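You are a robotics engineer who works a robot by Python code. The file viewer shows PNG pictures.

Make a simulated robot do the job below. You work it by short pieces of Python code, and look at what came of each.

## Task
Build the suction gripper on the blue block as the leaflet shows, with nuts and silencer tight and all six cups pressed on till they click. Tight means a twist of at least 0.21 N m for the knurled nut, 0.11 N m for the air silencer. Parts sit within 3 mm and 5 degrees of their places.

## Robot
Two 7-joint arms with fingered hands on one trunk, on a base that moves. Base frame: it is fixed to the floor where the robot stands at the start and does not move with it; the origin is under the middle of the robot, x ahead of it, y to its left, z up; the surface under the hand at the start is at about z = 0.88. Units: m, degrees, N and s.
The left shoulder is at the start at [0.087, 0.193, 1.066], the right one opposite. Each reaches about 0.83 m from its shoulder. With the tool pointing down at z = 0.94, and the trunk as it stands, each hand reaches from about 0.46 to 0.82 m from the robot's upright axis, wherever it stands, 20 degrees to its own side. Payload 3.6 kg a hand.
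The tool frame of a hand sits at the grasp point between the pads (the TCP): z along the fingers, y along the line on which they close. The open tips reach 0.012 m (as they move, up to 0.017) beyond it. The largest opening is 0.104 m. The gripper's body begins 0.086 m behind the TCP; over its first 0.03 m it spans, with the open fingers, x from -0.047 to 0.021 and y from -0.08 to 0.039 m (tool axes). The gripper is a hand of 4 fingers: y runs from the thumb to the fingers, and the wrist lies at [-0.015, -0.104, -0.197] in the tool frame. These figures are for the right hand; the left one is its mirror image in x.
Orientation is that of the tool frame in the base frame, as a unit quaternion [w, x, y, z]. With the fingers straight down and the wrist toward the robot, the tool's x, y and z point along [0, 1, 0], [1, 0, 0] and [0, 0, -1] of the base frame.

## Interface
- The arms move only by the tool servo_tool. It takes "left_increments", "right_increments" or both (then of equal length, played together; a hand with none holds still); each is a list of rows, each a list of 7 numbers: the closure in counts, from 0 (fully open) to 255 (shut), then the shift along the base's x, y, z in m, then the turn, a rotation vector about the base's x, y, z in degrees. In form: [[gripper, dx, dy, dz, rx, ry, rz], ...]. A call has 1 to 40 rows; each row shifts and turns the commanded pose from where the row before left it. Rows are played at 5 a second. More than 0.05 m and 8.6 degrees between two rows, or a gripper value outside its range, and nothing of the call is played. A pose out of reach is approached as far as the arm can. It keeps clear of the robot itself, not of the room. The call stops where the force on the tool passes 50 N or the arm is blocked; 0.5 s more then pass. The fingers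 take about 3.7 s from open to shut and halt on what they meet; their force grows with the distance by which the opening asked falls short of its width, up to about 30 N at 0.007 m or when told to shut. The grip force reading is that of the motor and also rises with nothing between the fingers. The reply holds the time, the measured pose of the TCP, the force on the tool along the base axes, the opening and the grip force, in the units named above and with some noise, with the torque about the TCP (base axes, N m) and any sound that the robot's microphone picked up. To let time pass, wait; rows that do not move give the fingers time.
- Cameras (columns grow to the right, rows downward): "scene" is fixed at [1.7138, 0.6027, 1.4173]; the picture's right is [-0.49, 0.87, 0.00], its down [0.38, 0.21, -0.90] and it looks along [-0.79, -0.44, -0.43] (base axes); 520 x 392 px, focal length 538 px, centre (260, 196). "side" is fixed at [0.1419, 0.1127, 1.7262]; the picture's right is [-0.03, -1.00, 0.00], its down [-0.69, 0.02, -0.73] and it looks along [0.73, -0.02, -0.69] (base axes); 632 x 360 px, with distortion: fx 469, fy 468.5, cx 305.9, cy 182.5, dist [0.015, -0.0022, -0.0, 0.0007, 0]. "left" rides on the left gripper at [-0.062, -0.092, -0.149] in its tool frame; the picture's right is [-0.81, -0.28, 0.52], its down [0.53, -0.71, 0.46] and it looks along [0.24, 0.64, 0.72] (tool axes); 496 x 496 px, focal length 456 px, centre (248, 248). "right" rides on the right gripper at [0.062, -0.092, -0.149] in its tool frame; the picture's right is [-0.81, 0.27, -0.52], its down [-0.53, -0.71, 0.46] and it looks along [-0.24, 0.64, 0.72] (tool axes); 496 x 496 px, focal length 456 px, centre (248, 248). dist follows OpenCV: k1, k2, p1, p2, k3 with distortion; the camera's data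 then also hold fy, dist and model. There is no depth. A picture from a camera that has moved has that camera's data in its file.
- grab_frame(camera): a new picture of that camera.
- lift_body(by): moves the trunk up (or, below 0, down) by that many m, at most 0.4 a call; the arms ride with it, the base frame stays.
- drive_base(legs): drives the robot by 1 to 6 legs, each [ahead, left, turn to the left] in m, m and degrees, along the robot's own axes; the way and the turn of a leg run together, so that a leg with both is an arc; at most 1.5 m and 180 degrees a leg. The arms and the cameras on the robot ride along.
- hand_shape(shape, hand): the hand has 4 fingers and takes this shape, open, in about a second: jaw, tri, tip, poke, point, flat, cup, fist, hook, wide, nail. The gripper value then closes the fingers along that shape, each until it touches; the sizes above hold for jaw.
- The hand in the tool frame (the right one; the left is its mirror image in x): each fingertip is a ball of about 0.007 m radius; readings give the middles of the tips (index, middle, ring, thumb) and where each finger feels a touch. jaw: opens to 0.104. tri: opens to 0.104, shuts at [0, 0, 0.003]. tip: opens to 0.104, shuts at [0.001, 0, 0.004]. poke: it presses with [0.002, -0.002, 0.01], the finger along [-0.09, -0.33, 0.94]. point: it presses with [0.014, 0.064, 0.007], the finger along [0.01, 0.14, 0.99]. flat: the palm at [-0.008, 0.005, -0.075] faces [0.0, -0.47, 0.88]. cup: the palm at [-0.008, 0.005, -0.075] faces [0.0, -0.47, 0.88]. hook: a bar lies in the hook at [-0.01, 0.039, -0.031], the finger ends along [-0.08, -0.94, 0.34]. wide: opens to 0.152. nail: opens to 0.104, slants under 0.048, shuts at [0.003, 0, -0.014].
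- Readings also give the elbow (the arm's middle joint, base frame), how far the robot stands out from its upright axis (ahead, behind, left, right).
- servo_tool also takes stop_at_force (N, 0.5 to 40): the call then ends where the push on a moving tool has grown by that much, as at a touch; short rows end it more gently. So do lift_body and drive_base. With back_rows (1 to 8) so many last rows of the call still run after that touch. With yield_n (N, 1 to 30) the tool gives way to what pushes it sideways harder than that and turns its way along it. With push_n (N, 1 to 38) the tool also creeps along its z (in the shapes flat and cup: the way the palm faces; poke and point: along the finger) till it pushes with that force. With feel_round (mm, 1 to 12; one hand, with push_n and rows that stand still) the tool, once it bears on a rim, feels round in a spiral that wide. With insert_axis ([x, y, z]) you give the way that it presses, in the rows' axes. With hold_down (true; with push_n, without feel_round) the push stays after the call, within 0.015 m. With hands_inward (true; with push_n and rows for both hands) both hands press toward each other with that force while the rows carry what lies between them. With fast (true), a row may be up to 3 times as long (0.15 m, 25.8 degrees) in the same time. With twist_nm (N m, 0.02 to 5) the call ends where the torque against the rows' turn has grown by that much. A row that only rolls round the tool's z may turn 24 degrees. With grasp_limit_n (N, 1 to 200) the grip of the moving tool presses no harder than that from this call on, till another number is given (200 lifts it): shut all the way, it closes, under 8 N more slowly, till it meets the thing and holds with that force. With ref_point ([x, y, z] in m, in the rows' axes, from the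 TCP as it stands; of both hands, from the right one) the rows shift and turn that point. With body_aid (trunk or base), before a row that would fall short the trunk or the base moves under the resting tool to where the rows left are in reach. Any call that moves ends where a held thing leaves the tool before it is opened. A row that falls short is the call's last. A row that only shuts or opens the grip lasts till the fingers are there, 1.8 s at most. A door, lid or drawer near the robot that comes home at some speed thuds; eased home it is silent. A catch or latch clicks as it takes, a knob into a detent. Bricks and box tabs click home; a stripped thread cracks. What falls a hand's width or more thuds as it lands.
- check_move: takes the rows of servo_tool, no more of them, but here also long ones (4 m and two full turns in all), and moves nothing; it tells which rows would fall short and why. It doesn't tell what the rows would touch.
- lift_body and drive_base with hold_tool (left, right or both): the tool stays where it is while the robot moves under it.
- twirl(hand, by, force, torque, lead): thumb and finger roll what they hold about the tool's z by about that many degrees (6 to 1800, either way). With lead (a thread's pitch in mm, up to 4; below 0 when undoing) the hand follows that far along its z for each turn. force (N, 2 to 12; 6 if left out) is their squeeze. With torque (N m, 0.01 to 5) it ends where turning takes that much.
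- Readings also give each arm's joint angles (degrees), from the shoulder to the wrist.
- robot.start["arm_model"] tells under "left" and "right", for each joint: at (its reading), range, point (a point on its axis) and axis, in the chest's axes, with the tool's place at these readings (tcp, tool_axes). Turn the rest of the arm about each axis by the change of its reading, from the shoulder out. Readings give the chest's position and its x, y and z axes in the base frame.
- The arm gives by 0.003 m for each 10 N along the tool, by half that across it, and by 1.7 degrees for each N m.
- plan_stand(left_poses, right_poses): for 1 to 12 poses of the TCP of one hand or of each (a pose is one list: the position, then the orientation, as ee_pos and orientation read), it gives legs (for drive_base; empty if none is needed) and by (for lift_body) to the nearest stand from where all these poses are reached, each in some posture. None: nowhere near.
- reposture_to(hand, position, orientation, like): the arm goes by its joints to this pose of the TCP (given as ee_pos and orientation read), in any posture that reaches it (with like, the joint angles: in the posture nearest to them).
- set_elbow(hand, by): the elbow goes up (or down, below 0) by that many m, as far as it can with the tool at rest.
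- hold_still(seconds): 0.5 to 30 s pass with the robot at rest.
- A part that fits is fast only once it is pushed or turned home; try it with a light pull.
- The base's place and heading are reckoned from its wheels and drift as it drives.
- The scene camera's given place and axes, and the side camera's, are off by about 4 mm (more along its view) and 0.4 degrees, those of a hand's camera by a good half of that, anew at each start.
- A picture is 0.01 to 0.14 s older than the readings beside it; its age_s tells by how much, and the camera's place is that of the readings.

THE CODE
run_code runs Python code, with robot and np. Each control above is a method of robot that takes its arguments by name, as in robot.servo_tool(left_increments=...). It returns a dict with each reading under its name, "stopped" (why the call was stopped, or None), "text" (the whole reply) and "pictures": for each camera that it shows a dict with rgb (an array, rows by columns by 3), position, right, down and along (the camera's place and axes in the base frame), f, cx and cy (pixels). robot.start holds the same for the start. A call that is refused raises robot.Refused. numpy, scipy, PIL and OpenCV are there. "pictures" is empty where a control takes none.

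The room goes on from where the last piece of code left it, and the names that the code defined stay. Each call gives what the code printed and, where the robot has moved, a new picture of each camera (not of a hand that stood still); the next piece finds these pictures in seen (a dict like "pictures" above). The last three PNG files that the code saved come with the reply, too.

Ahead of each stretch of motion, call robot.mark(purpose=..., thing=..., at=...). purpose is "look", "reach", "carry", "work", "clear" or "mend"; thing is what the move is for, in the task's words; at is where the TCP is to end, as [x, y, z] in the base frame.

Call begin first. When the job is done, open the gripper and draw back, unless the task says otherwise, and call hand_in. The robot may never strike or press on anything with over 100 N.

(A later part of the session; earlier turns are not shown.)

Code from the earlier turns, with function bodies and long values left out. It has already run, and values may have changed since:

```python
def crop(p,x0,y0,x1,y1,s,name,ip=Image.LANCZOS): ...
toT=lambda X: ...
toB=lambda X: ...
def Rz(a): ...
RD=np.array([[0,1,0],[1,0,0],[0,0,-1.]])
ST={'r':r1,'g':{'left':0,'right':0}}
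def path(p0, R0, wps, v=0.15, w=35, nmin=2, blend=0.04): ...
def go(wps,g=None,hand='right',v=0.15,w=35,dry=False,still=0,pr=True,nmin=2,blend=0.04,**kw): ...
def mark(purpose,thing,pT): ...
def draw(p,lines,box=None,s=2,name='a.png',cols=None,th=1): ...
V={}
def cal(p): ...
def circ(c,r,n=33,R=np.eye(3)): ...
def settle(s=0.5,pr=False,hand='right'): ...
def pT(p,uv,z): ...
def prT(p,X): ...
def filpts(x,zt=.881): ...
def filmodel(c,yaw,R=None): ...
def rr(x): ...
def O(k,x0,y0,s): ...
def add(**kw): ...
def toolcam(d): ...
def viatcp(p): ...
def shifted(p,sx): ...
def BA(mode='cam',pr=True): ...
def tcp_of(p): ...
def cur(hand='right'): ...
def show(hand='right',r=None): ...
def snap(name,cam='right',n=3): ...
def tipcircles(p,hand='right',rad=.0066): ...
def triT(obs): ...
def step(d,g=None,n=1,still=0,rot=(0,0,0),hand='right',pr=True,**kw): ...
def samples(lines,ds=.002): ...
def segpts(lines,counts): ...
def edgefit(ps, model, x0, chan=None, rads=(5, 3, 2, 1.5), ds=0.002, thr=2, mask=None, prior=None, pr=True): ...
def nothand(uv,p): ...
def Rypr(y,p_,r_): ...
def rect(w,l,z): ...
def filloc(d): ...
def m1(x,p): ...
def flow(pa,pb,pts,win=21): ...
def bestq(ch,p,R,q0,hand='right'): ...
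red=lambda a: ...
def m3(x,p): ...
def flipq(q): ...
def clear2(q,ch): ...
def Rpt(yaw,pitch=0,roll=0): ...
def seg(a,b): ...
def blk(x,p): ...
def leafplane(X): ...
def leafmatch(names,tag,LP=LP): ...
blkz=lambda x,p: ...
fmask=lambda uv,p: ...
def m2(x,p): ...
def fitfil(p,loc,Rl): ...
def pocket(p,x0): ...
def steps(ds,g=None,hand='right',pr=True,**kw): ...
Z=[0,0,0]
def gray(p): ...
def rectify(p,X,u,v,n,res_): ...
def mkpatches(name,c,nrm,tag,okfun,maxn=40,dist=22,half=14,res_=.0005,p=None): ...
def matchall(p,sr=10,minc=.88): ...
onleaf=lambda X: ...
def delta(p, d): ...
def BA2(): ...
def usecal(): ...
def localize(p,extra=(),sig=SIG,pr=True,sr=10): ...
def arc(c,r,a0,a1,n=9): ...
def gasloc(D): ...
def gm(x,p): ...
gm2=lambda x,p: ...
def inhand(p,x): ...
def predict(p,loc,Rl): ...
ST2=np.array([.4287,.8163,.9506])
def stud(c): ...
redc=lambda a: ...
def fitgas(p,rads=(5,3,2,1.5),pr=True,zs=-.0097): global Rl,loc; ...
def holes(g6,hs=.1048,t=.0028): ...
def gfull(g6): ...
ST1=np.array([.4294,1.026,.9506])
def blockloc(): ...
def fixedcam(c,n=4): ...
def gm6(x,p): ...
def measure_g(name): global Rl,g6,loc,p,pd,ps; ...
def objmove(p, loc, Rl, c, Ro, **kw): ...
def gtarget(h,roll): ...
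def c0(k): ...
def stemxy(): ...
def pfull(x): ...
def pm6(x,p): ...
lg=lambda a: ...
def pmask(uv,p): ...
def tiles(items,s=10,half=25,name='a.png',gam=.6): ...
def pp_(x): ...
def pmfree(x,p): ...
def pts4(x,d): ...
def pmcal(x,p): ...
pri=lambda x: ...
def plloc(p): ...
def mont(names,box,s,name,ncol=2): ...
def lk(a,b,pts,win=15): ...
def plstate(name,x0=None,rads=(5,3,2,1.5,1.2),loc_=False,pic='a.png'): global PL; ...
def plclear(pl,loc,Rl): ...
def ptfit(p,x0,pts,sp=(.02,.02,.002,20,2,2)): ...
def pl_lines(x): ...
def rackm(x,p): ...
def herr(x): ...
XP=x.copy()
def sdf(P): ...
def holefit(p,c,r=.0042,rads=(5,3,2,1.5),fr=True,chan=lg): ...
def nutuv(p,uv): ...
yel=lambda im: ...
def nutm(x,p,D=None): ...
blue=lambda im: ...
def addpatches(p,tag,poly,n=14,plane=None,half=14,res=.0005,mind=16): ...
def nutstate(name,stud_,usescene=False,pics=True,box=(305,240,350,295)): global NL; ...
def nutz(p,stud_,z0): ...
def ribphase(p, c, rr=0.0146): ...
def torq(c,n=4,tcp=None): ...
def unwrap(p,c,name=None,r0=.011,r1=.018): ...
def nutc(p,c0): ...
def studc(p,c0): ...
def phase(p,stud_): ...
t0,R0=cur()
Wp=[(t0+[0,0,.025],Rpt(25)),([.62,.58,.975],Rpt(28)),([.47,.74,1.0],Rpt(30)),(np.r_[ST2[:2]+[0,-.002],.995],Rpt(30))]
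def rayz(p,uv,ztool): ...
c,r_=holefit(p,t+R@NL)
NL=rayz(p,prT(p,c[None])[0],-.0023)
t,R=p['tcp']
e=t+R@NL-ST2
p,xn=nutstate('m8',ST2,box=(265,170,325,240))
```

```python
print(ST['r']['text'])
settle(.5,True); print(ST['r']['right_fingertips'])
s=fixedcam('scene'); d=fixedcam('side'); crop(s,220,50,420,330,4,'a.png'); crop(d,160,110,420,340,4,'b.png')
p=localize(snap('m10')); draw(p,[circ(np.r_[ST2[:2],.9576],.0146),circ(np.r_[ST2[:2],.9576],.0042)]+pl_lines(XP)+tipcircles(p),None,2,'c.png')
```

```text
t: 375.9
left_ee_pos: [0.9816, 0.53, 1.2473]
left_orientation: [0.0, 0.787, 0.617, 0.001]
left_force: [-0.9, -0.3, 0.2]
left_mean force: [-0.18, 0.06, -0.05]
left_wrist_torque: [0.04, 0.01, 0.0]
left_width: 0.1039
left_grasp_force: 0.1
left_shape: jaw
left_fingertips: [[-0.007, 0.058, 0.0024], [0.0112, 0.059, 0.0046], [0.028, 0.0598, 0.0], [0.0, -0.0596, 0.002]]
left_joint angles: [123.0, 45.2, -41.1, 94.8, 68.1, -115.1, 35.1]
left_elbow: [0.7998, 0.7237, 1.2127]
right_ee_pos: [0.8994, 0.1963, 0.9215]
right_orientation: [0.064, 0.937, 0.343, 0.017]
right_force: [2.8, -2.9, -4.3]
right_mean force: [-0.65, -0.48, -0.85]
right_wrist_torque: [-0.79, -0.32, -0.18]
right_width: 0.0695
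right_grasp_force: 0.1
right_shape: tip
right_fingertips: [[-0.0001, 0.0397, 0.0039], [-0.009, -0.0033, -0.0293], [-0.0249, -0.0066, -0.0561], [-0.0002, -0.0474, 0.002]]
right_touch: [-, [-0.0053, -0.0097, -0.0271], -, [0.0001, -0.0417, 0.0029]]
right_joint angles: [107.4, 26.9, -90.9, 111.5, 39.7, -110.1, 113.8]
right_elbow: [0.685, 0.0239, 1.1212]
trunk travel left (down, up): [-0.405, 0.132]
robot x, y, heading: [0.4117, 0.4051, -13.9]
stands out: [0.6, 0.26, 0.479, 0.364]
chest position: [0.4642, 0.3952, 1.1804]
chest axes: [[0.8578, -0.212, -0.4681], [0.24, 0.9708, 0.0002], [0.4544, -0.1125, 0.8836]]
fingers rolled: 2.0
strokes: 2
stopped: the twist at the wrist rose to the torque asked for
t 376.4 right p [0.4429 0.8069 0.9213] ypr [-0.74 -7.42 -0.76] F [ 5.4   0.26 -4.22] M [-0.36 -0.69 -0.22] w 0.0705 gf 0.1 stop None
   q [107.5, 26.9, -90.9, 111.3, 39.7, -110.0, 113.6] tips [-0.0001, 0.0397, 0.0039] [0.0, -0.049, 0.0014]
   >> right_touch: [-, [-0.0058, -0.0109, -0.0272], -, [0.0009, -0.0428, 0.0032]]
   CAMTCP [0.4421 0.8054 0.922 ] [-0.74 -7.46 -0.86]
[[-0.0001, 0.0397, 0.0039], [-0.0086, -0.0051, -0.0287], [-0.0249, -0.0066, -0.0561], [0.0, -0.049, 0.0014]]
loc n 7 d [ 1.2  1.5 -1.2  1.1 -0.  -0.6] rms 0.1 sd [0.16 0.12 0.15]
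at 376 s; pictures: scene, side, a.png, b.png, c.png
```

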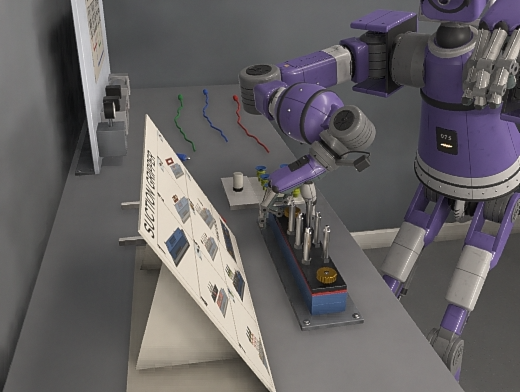

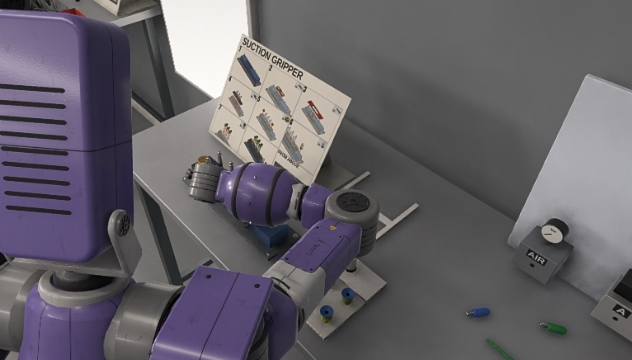

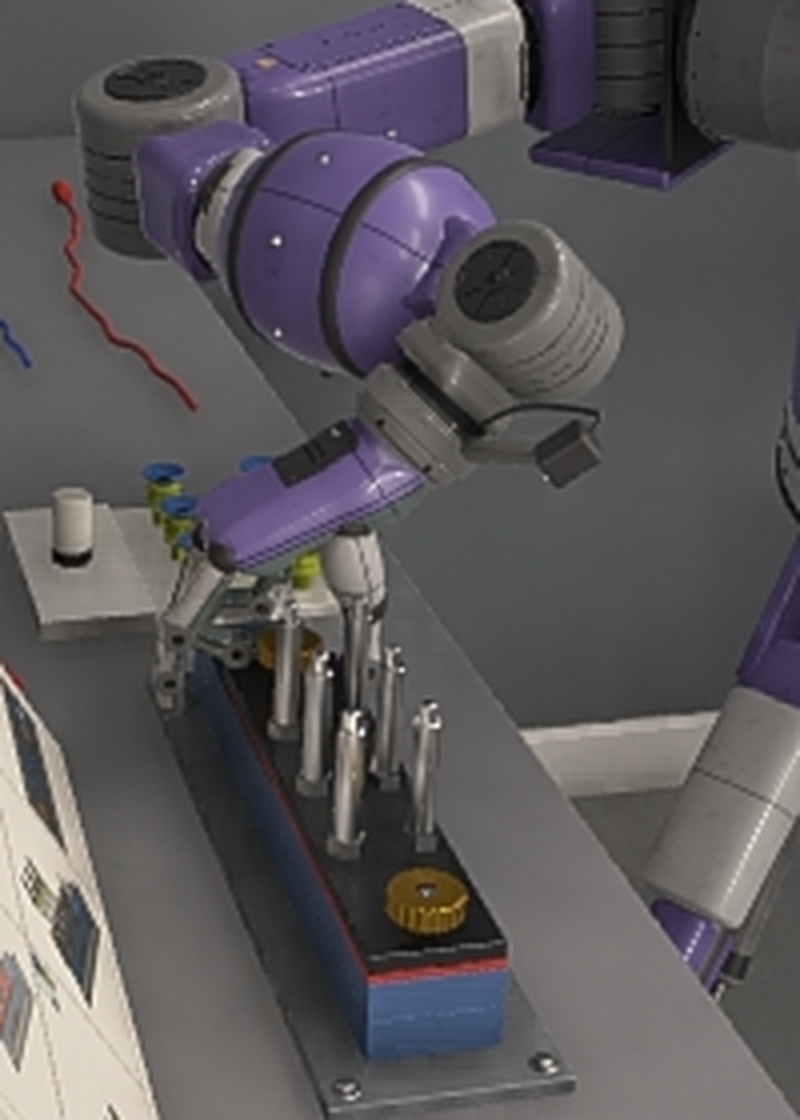

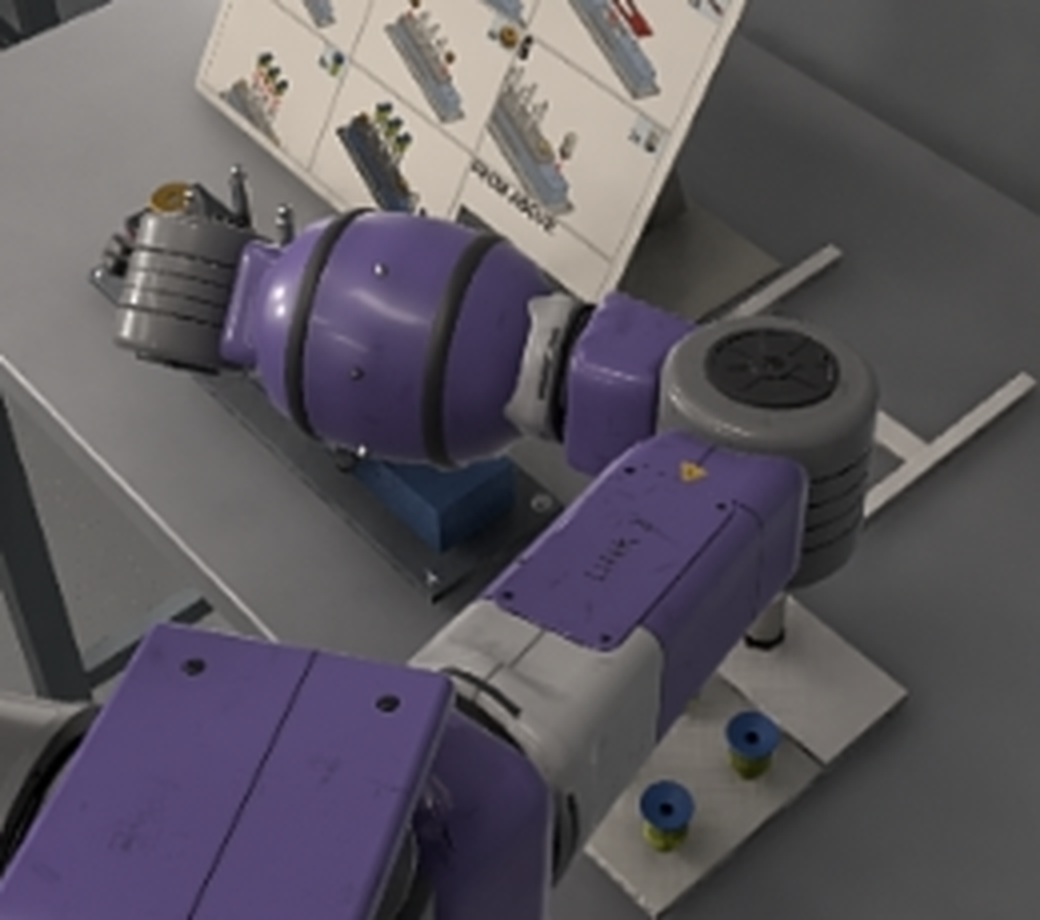

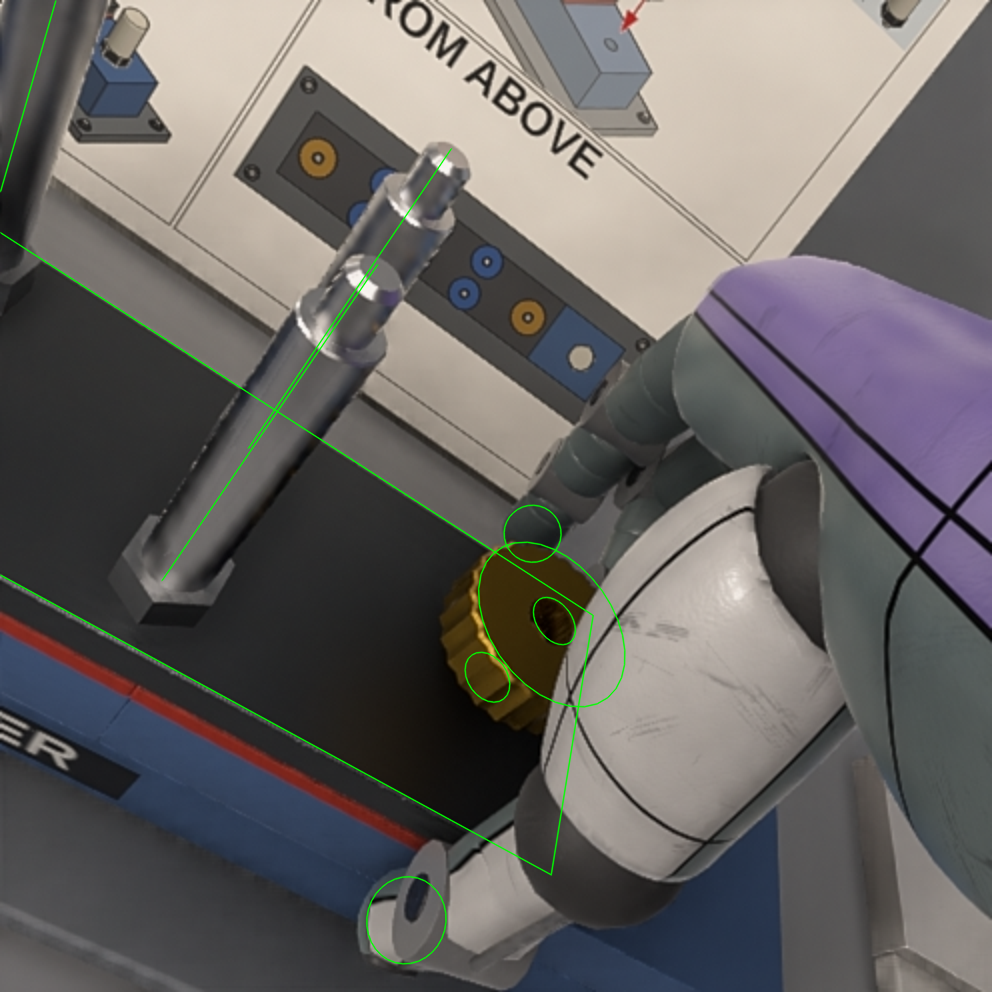

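```python
t,R=cur(); mark('mend','knurled nut',np.r_[ST2[:2],.957])
steps([[-.0008,-.0015,0]]*6+[Z,Z],g=60,stop_at_force=20); print(ST['r']['right_fingertips'], ST['r']['robot x, y, heading'])
p=localize(snap('m11')); draw(p,[circ(np.r_[ST2[:2],.9576],.0146),circ(np.r_[ST2[:2],.9576],.0042)]+pl_lines(XP)+tipcircles(p),None,2,'c.png')
```

```text
t 378.4 right p [0.4346 0.799  0.9236] ypr [-0.31 -6.09 -0.06] F [-0.03 -0.13  0.18] M [-0.01 -0.02  0.01] w 0.0793 gf 0.0 stop None
   q [113.2, 28.3, -96.8, 114.1, 45.6, -106.1, 118.6] tips [0.0002, 0.0465, 0.0048] [-0.0003, -0.0479, 0.0032]
   >> right joints allow a turn about the tool's z of: [60.0, -270.0]
   CAMTCP [0.4353 0.7985 0.922 ] [-0.35 -5.99 -0.27]
[[0.0002, 0.0465, 0.0048], [-0.0082, -0.0037, -0.0473], [-0.0249, -0.0066, -0.0561], [-0.0003, -0.0479, 0.0032]] [0.4117, 0.4052, -13.9]
loc n 7 d [ 0.1 -0.3  0.2  1.1 -0.2 -0.9] rms 0.11 sd [0.16 0.14 0.16]
at 378 s; pictures: scene, right, side, c.png
```

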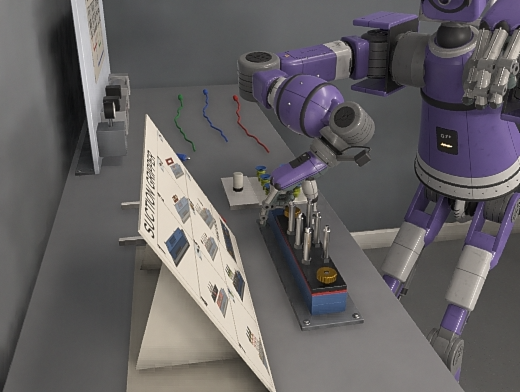

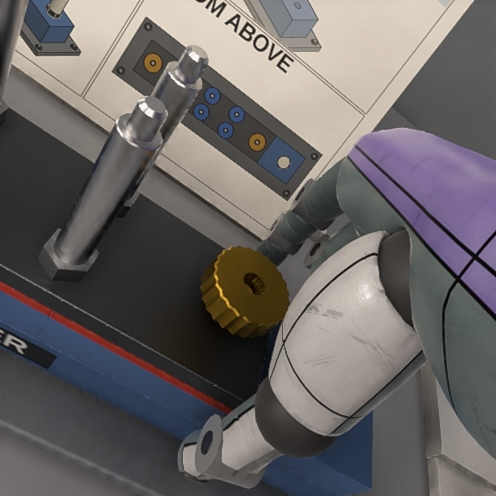

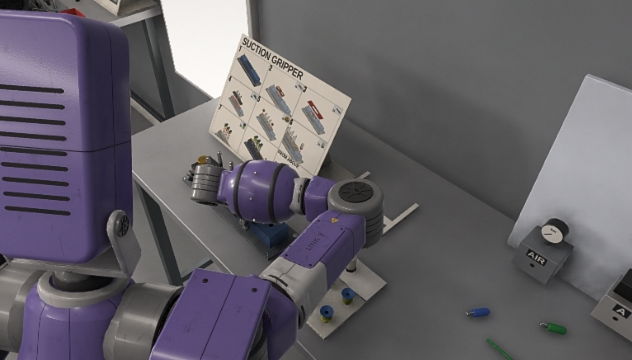

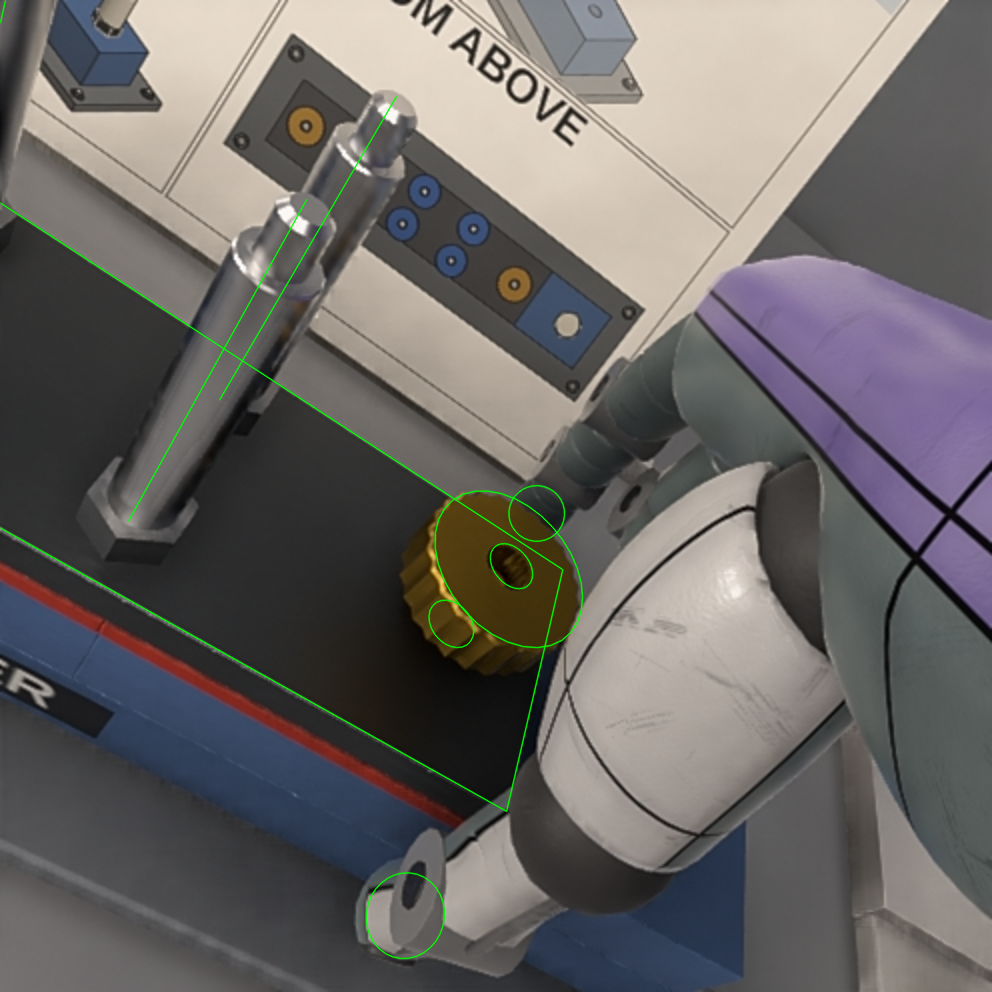

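```python
t,R=cur(); tgt=np.r_[ST2[:2],.9575]-Rpt(30)@[.0006,.0003,0]
Wp=[(t+[-.003,.002,.03],Rpt(3,-2)),(tgt,Rpt(30))]; n=len(path(t,R,Wp,v=.06,w=30)); print(n)
go(Wp,v=.06,w=30,g=[60]*(n-4)+[85,110,130,145],still=2,stop_at_force=5)
p=localize(snap('m12')); t,R=p['tcp']; z0=nutz(p,ST2,.9576); print(R.T@(np.r_[ST2[:2],z0]-t), ST['r']['right_fingertips']); crop(p,150,240,330,440,5,'a.png')
```

```text
10
t 381.7 right p [0.4295 0.8161 0.959 ] ypr [30.2  0.   0. ] F [-0.5   0.21  0.1 ] M [-0.02  0.03 -0.02] w 0.0445 gf 0.0 stop None
   q [117.2, 37.4, -92.2, 117.7, 51.4, -85.4, 87.3] tips [0.0001, 0.0286, 0.0036] [-0.0005, -0.03, 0.0033]
   >> right joints allow a turn about the tool's z of: [120.0, -220.0]
   CAMTCP [0.4287 0.815  0.9584] [30.35 -0.04  0.01]
loc n 19 d [ 0.3  0.6  0.1  1.1 -0.2 -0.6] rms 0.04 sd [0.17 0.13 0.17]
nut top z 0.95738 side mm 0.23
[0.0008 0.0001 0.001 ] [[0.0001, 0.0286, 0.0036], [-0.0095, -0.0036, -0.0474], [-0.0249, -0.0066, -0.0561], [-0.0005, -0.03, 0.0033]]
at 382 s; pictures: scene, right, side, a.png
```

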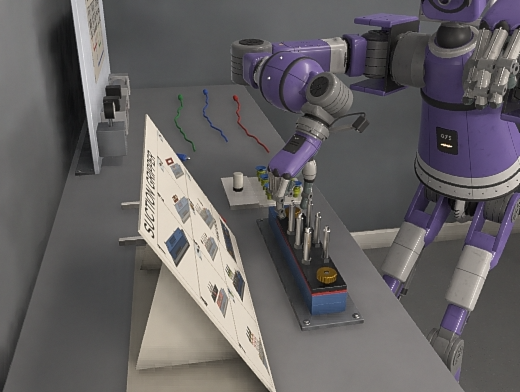

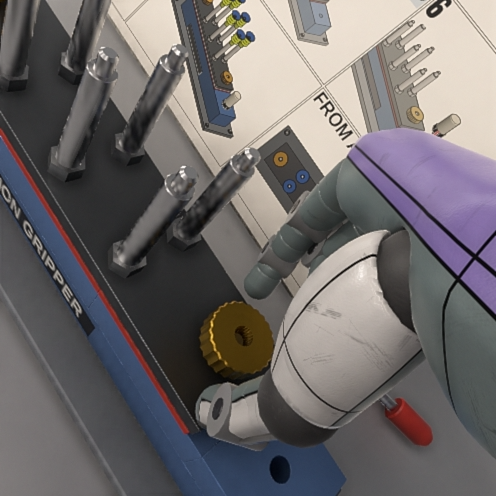

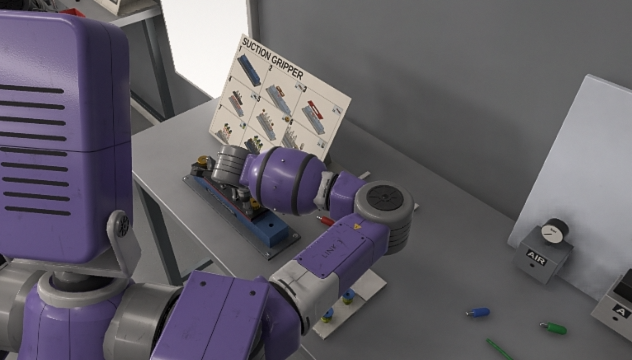

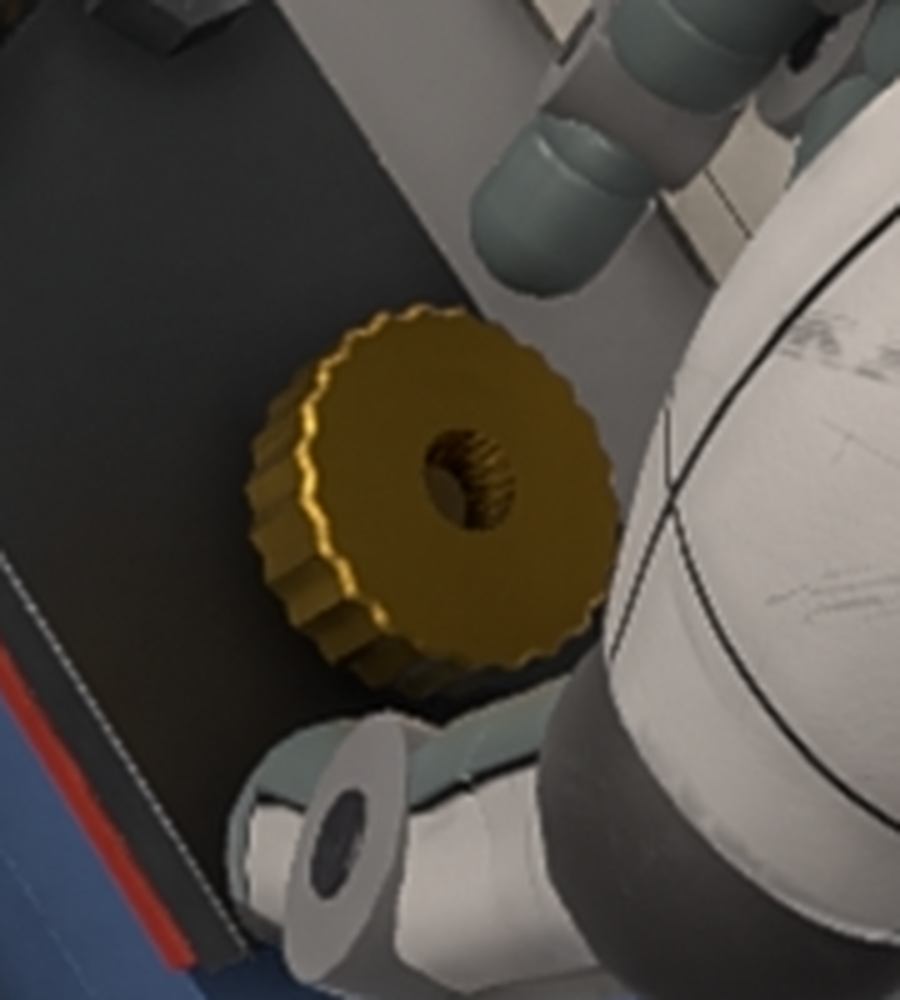

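```python
mark('work','knurled nut',np.r_[ST2[:2],.951])
steps([[0,0,-.0006],[0,0,-.0006],Z],g=160,pr=False)
ST['r']=robot.twirl(hand='right',by=180,force=5,lead=1.5); show()
p=localize(snap('m13')); t,R=p['tcp']; z1=nutz(p,ST2,z0); print(R.T@(np.r_[ST2[:2],z1]-t)); crop(p,150,240,330,440,5,'a.png')
```

```text
t 397.7 right p [0.4282 0.8148 0.9568] ypr [30.2  0.   0. ] F [-0.35 -0.25  0.18] M [-0.03 -0.02  0.03] w 0.0311 gf 0.0 stop None
   q [117.0, 37.5, -92.3, 117.7, 51.1, -85.3, 87.4] tips [0.0062, 0.0229, 0.0031] [-0.0056, -0.0231, 0.0048]
   >> fingers rolled: 181.0
   >> strokes: 6
   CAMTCP [0.4283 0.8149 0.9584] [30.31 -0.07 -0.03]
loc n 20 d [ 0.8  0.1 -1.8  1.8  0.3 -0.7] rms 0.08 sd [0.17 0.13 0.18]
nut top z 0.95634 side mm 0.23
[0.0013 0.0003 0.0003]
at 398 s; pictures: scene, right, side, a.png
```

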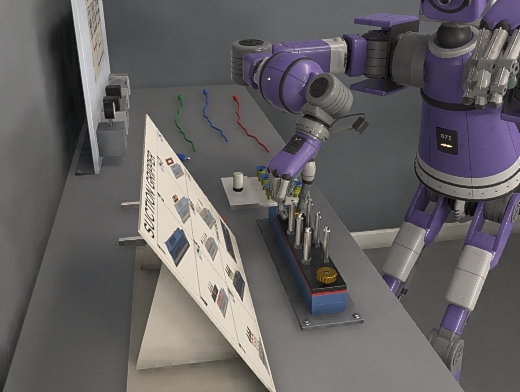

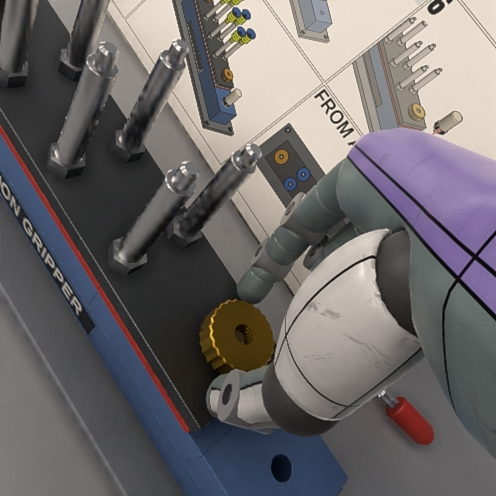

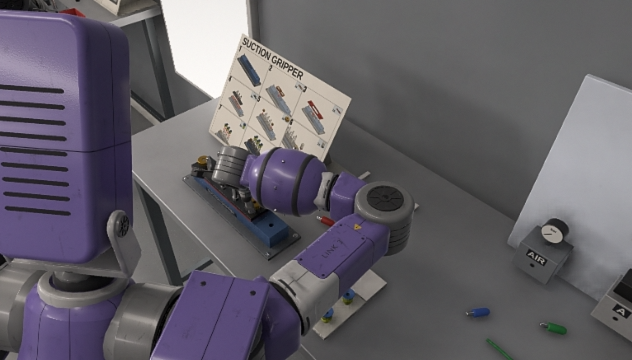

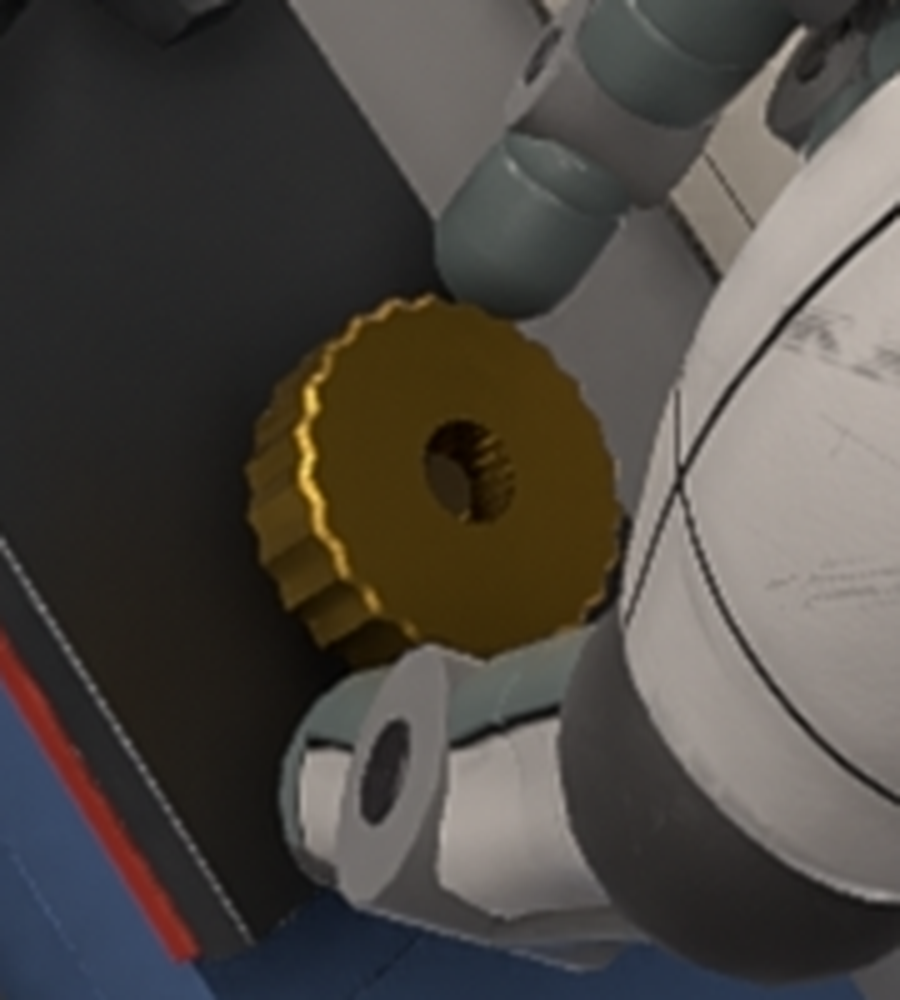

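```python
ST['r']=robot.twirl(hand='right',by=1050,force=6,lead=1.8,torque=0.07); show()
p=localize(snap('m14')); t,R=p['tcp']; z3=nutz(p,ST2,.9525); crop(p,150,240,330,440,5,'a.png'); print(t-ST2)
try: print(phase(p,ST2))
except Exception as e: print(e)
```

```text
t 439.5 right p [0.4297 0.8153 0.9522] ypr [30.2  0.   0. ] F [-0.75 -0.92  0.13] M [-0.03 -0.    0.01] w 0.0341 gf 0.1 stop the twist at the wrist rose to the torque asked for
   q [116.5, 37.5, -92.5, 117.6, 50.5, -85.0, 87.6] tips [-0.0012, 0.0246, 0.0048] [0.0013, -0.0249, 0.003]
   >> fingers rolled: 846.0
   >> strokes: 20
   >> stopped: the twist at the wrist rose to the torque asked for
   CAMTCP [0.4272 0.8146 0.9521] [30.23  0.07 -0.05]
loc n 19 d [ 1.7  0.9  0.6  2.5 -0.6 -0.5] rms 0.06 sd [0.17 0.14 0.18]
nut top z 0.9524 side mm -0.02
[ 0.0002 -0.0008  0.0022]
(array([0.76, 0.07, 0.  ]), (24, np.float64(0.099), np.float64(-6.1)))
at 440 s; pictures: scene, right, side, a.png
```

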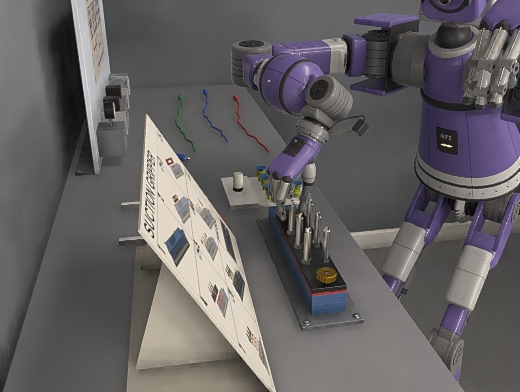

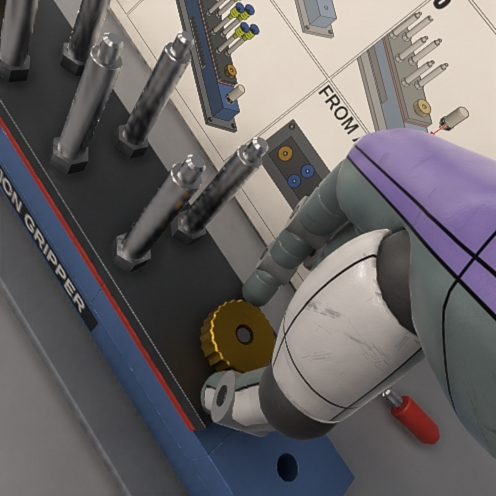

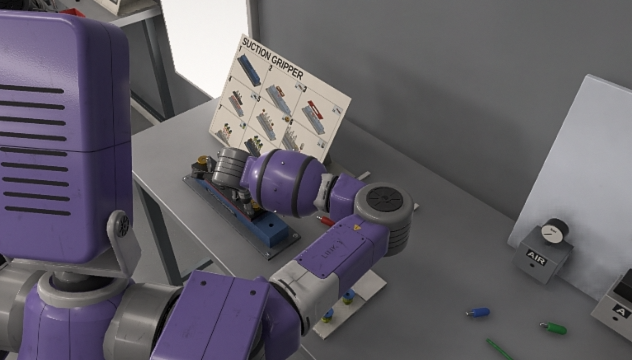

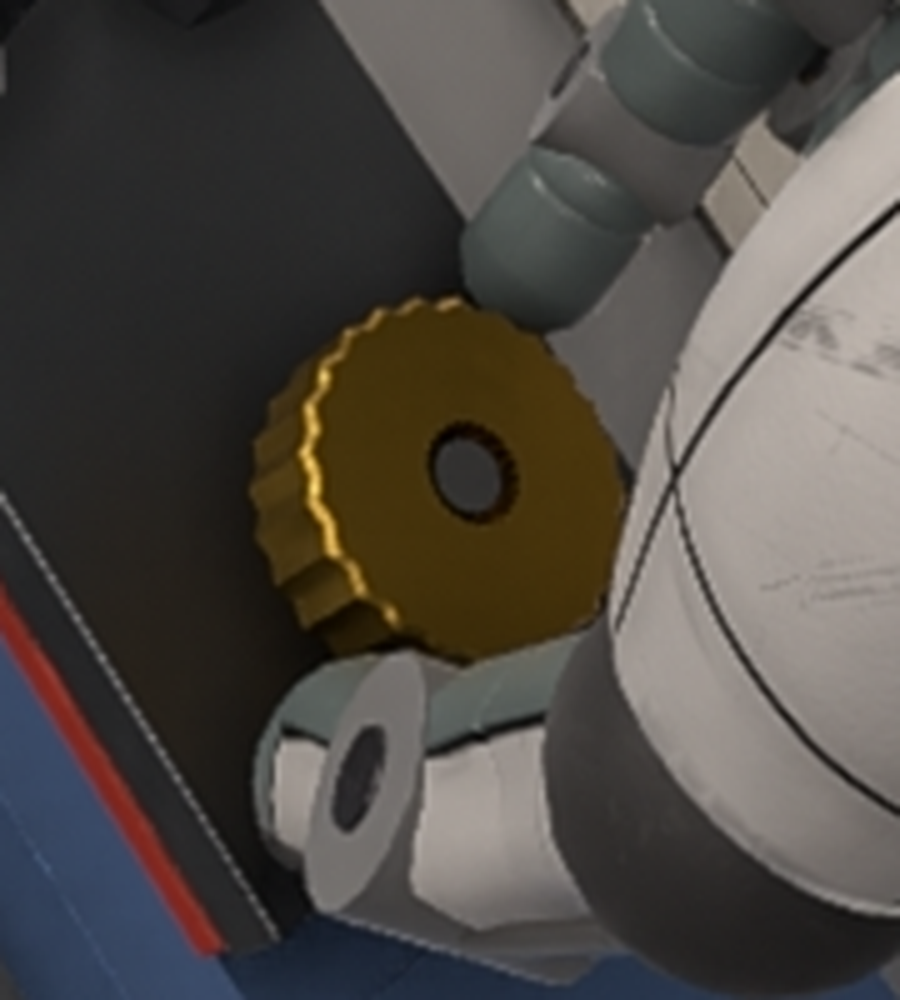

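```python
t,R=p['tcp']; t0,_=cur(); o=t0-t
go([(t0+[0,0,.012],Rpt(34))],v=.05,pr=False)
ST['r']=robot.hand_shape(shape='tri',hand='right'); ST['g']['right']=0
tgt=np.r_[ST2[:2]+[.0004,0],.9512]-Rpt(39)@[.0003,0,0]+o*.5
t0,R0=cur(); n=len(path(t0,R0,[(tgt,Rpt(39))],v=.01)); print(n)
go([(tgt,Rpt(39))],v=.01,g=list(np.linspace(40,158,n)),still=1,grasp_limit_n=200)
p=localize(snap('m15')); t,R=p['tcp']; cs=studc(p,ST2); l=R.T@(cs-t); print(l,phase(p,ST2))
assert np.linalg.norm(l[:2])<.002 and -.0015<l[2]<.0025
steps([Z]*5,g=255,grasp_limit_n=24)
ref=[float(v) for v in toB(np.r_[cs[:2]-t[:2],0])]
steps([[0,0,0,0,0,-2]]*20,twist_nm=0.30,ref_point=ref); print(ST['r']['right_fingertips'])
p=localize(snap('m16')); print(phase(p,ST2),p['tcp'][0]-ST2); crop(p,150,240,330,440,5,'a.png'); torq(ST2,2,p['tcp'][0])
```

```text
9
t 444.1 right p [0.4278 0.8168 0.952 ] ypr [39.18  0.    0.  ] F [ 0.41  0.17 -0.6 ] M [ 0.03  0.04 -0.02] w 0.0363 gf 0.1 stop None
   q [116.9, 39.9, -93.2, 118.1, 51.2, -78.3, 79.1] tips [0.0088, 0.0235, 0.0038] [0.0002, -0.0237, 0.003]
   >> right joints allow a turn about the tool's z of: [110.0, -220.0]
   CAMTCP [0.4284 0.8163 0.9503] [39.1   0.02 -0.04]
loc n 20 d [-0.6  0.4  0.6  2.1 -0.4  0.2] rms 0.05 sd [0.12 0.09 0.13]
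[-0.0015  0.001   0.0003] (array([ 0.8 , -0.13,  0.  ]), (24, np.float64(0.144), np.float64(-6.7)))
t 446.0 right p [0.4262 0.8178 0.9516] ypr [39.18  0.    0.  ] F [-1.1   0.27 -0.02] M [0.01 0.02 0.05] w 0.0213 gf 23.7 stop None
   q [116.9, 39.9, -93.2, 118.2, 51.2, -78.2, 79.2] tips [0.0085, 0.0163, 0.0045] [0.0015, -0.0178, 0.0034]
   >> right_touch: [[0.0058, 0.013, 0.0033], [-0.0077, 0.0138, 0.0034], -, [-0.0009, -0.0135, 0.0035]]
   >> right joints allow a turn about the tool's z of: [110.0, -220.0]
   CAMTCP [0.4271 0.8154 0.9513] [39.17 -0.07 -0.09]
t 452.1 right p [0.4316 0.8232 0.951 ] ypr [-0.76 -0.27  0.39] F [10.76 14.36  0.  ] M [ 0.01 -0.1   0.12] w 0.0124 gf 23.5 stop None
   q [117.0, 26.2, -93.3, 108.9, 54.6, -103.9, 115.7] tips [0.0074, 0.0107, 0.0028] [0.0126, 0.0018, -0.0022]
   >> right_touch: [[0.007, 0.006, 0.0024], [-0.0078, 0.012, 0.0032], -, [0.0077, -0.0006, 0.0006]]
   >> right joints allow a turn about the tool's z of: [70.0, -260.0]
   CAMTCP [0.431  0.8223 0.9503] [-0.83 -0.28  0.4 ]
[[0.0074, 0.0107, 0.0028], [-0.0078, 0.0162, 0.0029], [-0.0255, -0.0042, -0.0662], [0.0126, 0.0018, -0.0022]]
loc n 10 d [ 1.5  0.4  0.1 -0.7 -0.3 -0.6] rms 0.14 sd [0.15 0.13 0.17]
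(array([-0.14,  0.83,  0.  ]), (24, np.float64(0.081), np.float64(-6.1))) [ 0.0038  0.0064 -0.0002]
452.6 [10.08 13.56 -0.05] [-0.04 -0.08  0.15] 0.137 [None, [-0.0083, 0.0115, 0.0037], None, [0.0086, 0.0013, 0.001]]
453.1 [10.67 12.97 -0.18] [-0.01 -0.07  0.13] 0.111 [None, [-0.0093, 0.0118, 0.0033], None, [0.0088, 0.0014, 0.0006]]
mean 0.124
at 453 s; pictures: scene, right, side, a.png
```

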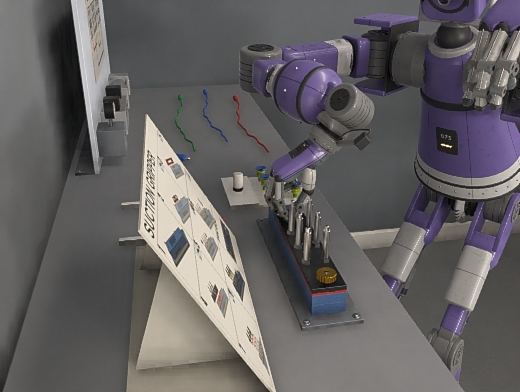

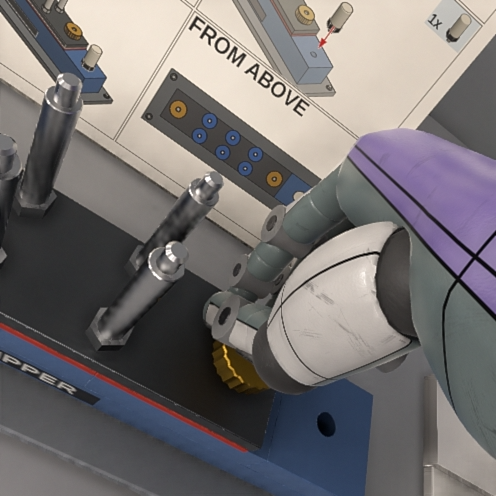

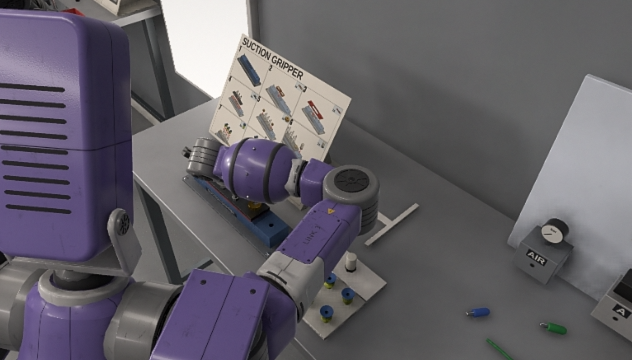

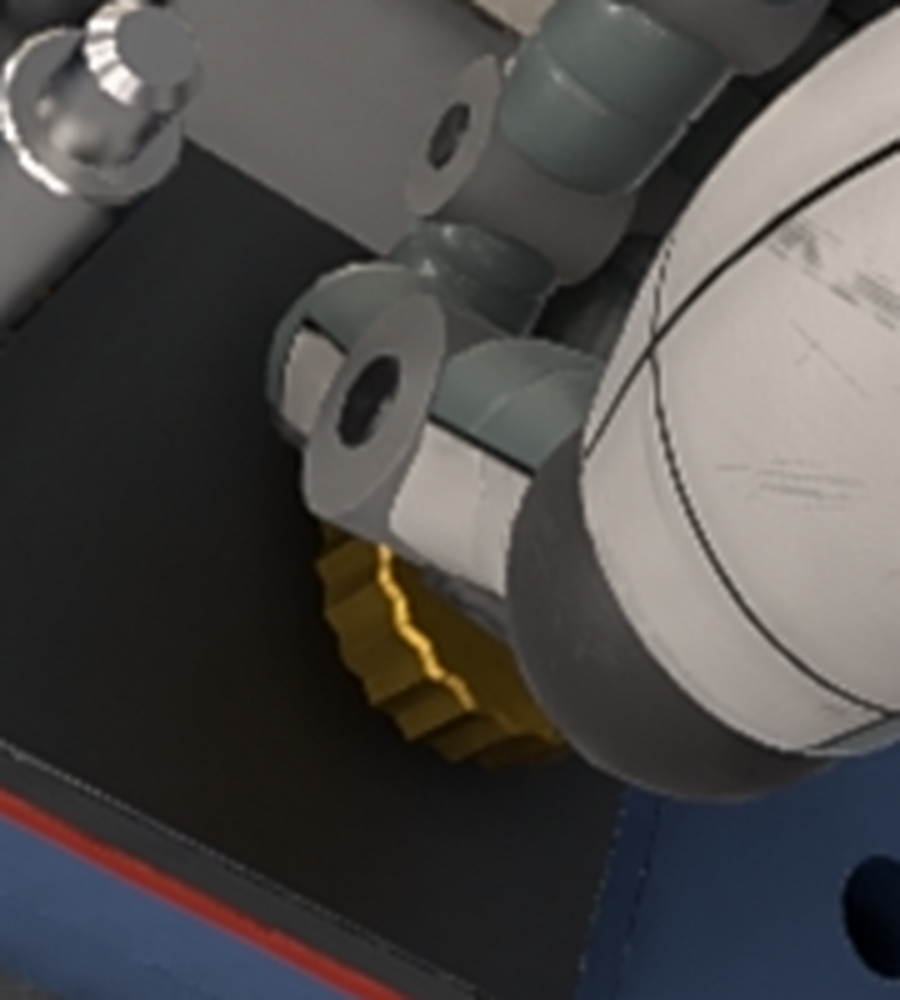

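```python
steps([Z]*5,g=[200,170,150,150,150],grasp_limit_n=200)
p=localize(snap('m17')); t,R=p['tcp']; t0,_=cur(); cs=studc(p,ST2); print(R.T@(cs-t),phase(p,ST2))
cs2=ST2+[.0003,.0002,0]
tgt=np.r_[cs2[:2],.9508]-Rpt(34)@[.0012,0,0]+(t0-t)*.5
go([(tgt,Rpt(34))],w=30,g=158,still=1)
p=localize(snap('m18')); t,R=p['tcp']; cs=studc(p,ST2); l=R.T@(cs-t); print(l,phase(p,ST2),prT(p,cs[None]))
q=localize(cal(V['n18']),pr=False); print('first nut px',prT(q,studc(q,ST1)[None]),q['tcp'][0][2])
crop(p,150,240,330,440,5,'a.png')
```

```text
t 456.5 right p [0.4345 0.8228 0.9529] ypr [-0.76 -0.68  0.85] F [4.56 0.85 5.06] M [0.01 0.02 0.  ] w 0.043 gf 0.2 stop None
   q [117.1, 26.1, -93.3, 108.3, 54.1, -103.7, 115.2] tips [0.0091, 0.0279, 0.0046] [0.0001, -0.0292, 0.0029]
   >> right joints allow a turn about the tool's z of: [80.0, -250.0]
   CAMTCP [0.435  0.8227 0.952 ] [-0.98 -0.74  0.52]
loc n 10 d [ 0.1  0.5  0.4  0.8 -0.1 -0.5] rms 0.07 sd [0.14 0.13 0.16]
[-0.0068 -0.0058  0.0017] (array([0.49, 0.16, 0.  ]), (24, np.float64(0.16), np.float64(-6.7)))
t 458.5 right p [0.4227 0.8108 0.9505] ypr [34.04  0.53 -0.31] F [ 0.51 -0.18  0.2 ] M [0.01 0.02 0.02] w 0.0396 gf 0.0 stop None
   q [118.0, 38.9, -94.4, 119.1, 51.4, -82.0, 85.2] tips [0.0088, 0.0279, 0.0036] [-0.0005, -0.0281, 0.0028]
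   >> right_touch: [[0.0066, 0.0212, 0.0043], -, -, -]
   >> right joints allow a turn about the tool's z of: [110.0, -220.0]
   CAMTCP [0.423  0.8102 0.9504] [34.03  0.54 -0.44]
loc n 18 d [ 1.   0.3 -0.1  3.  -0.1 -0.9] rms 0.06 sd [0.19 0.15 0.18]
[ 0.0018  0.0078 -0.0004] (array([0.68, 0.  , 0.  ]), (24, np.float64(0.13), np.float64(6.9))) [[248.6622 317.4329]]
first nut px [[246.4087 335.8704]] 0.951071768154121
at 459 s; pictures: scene, right, side, a.png
```

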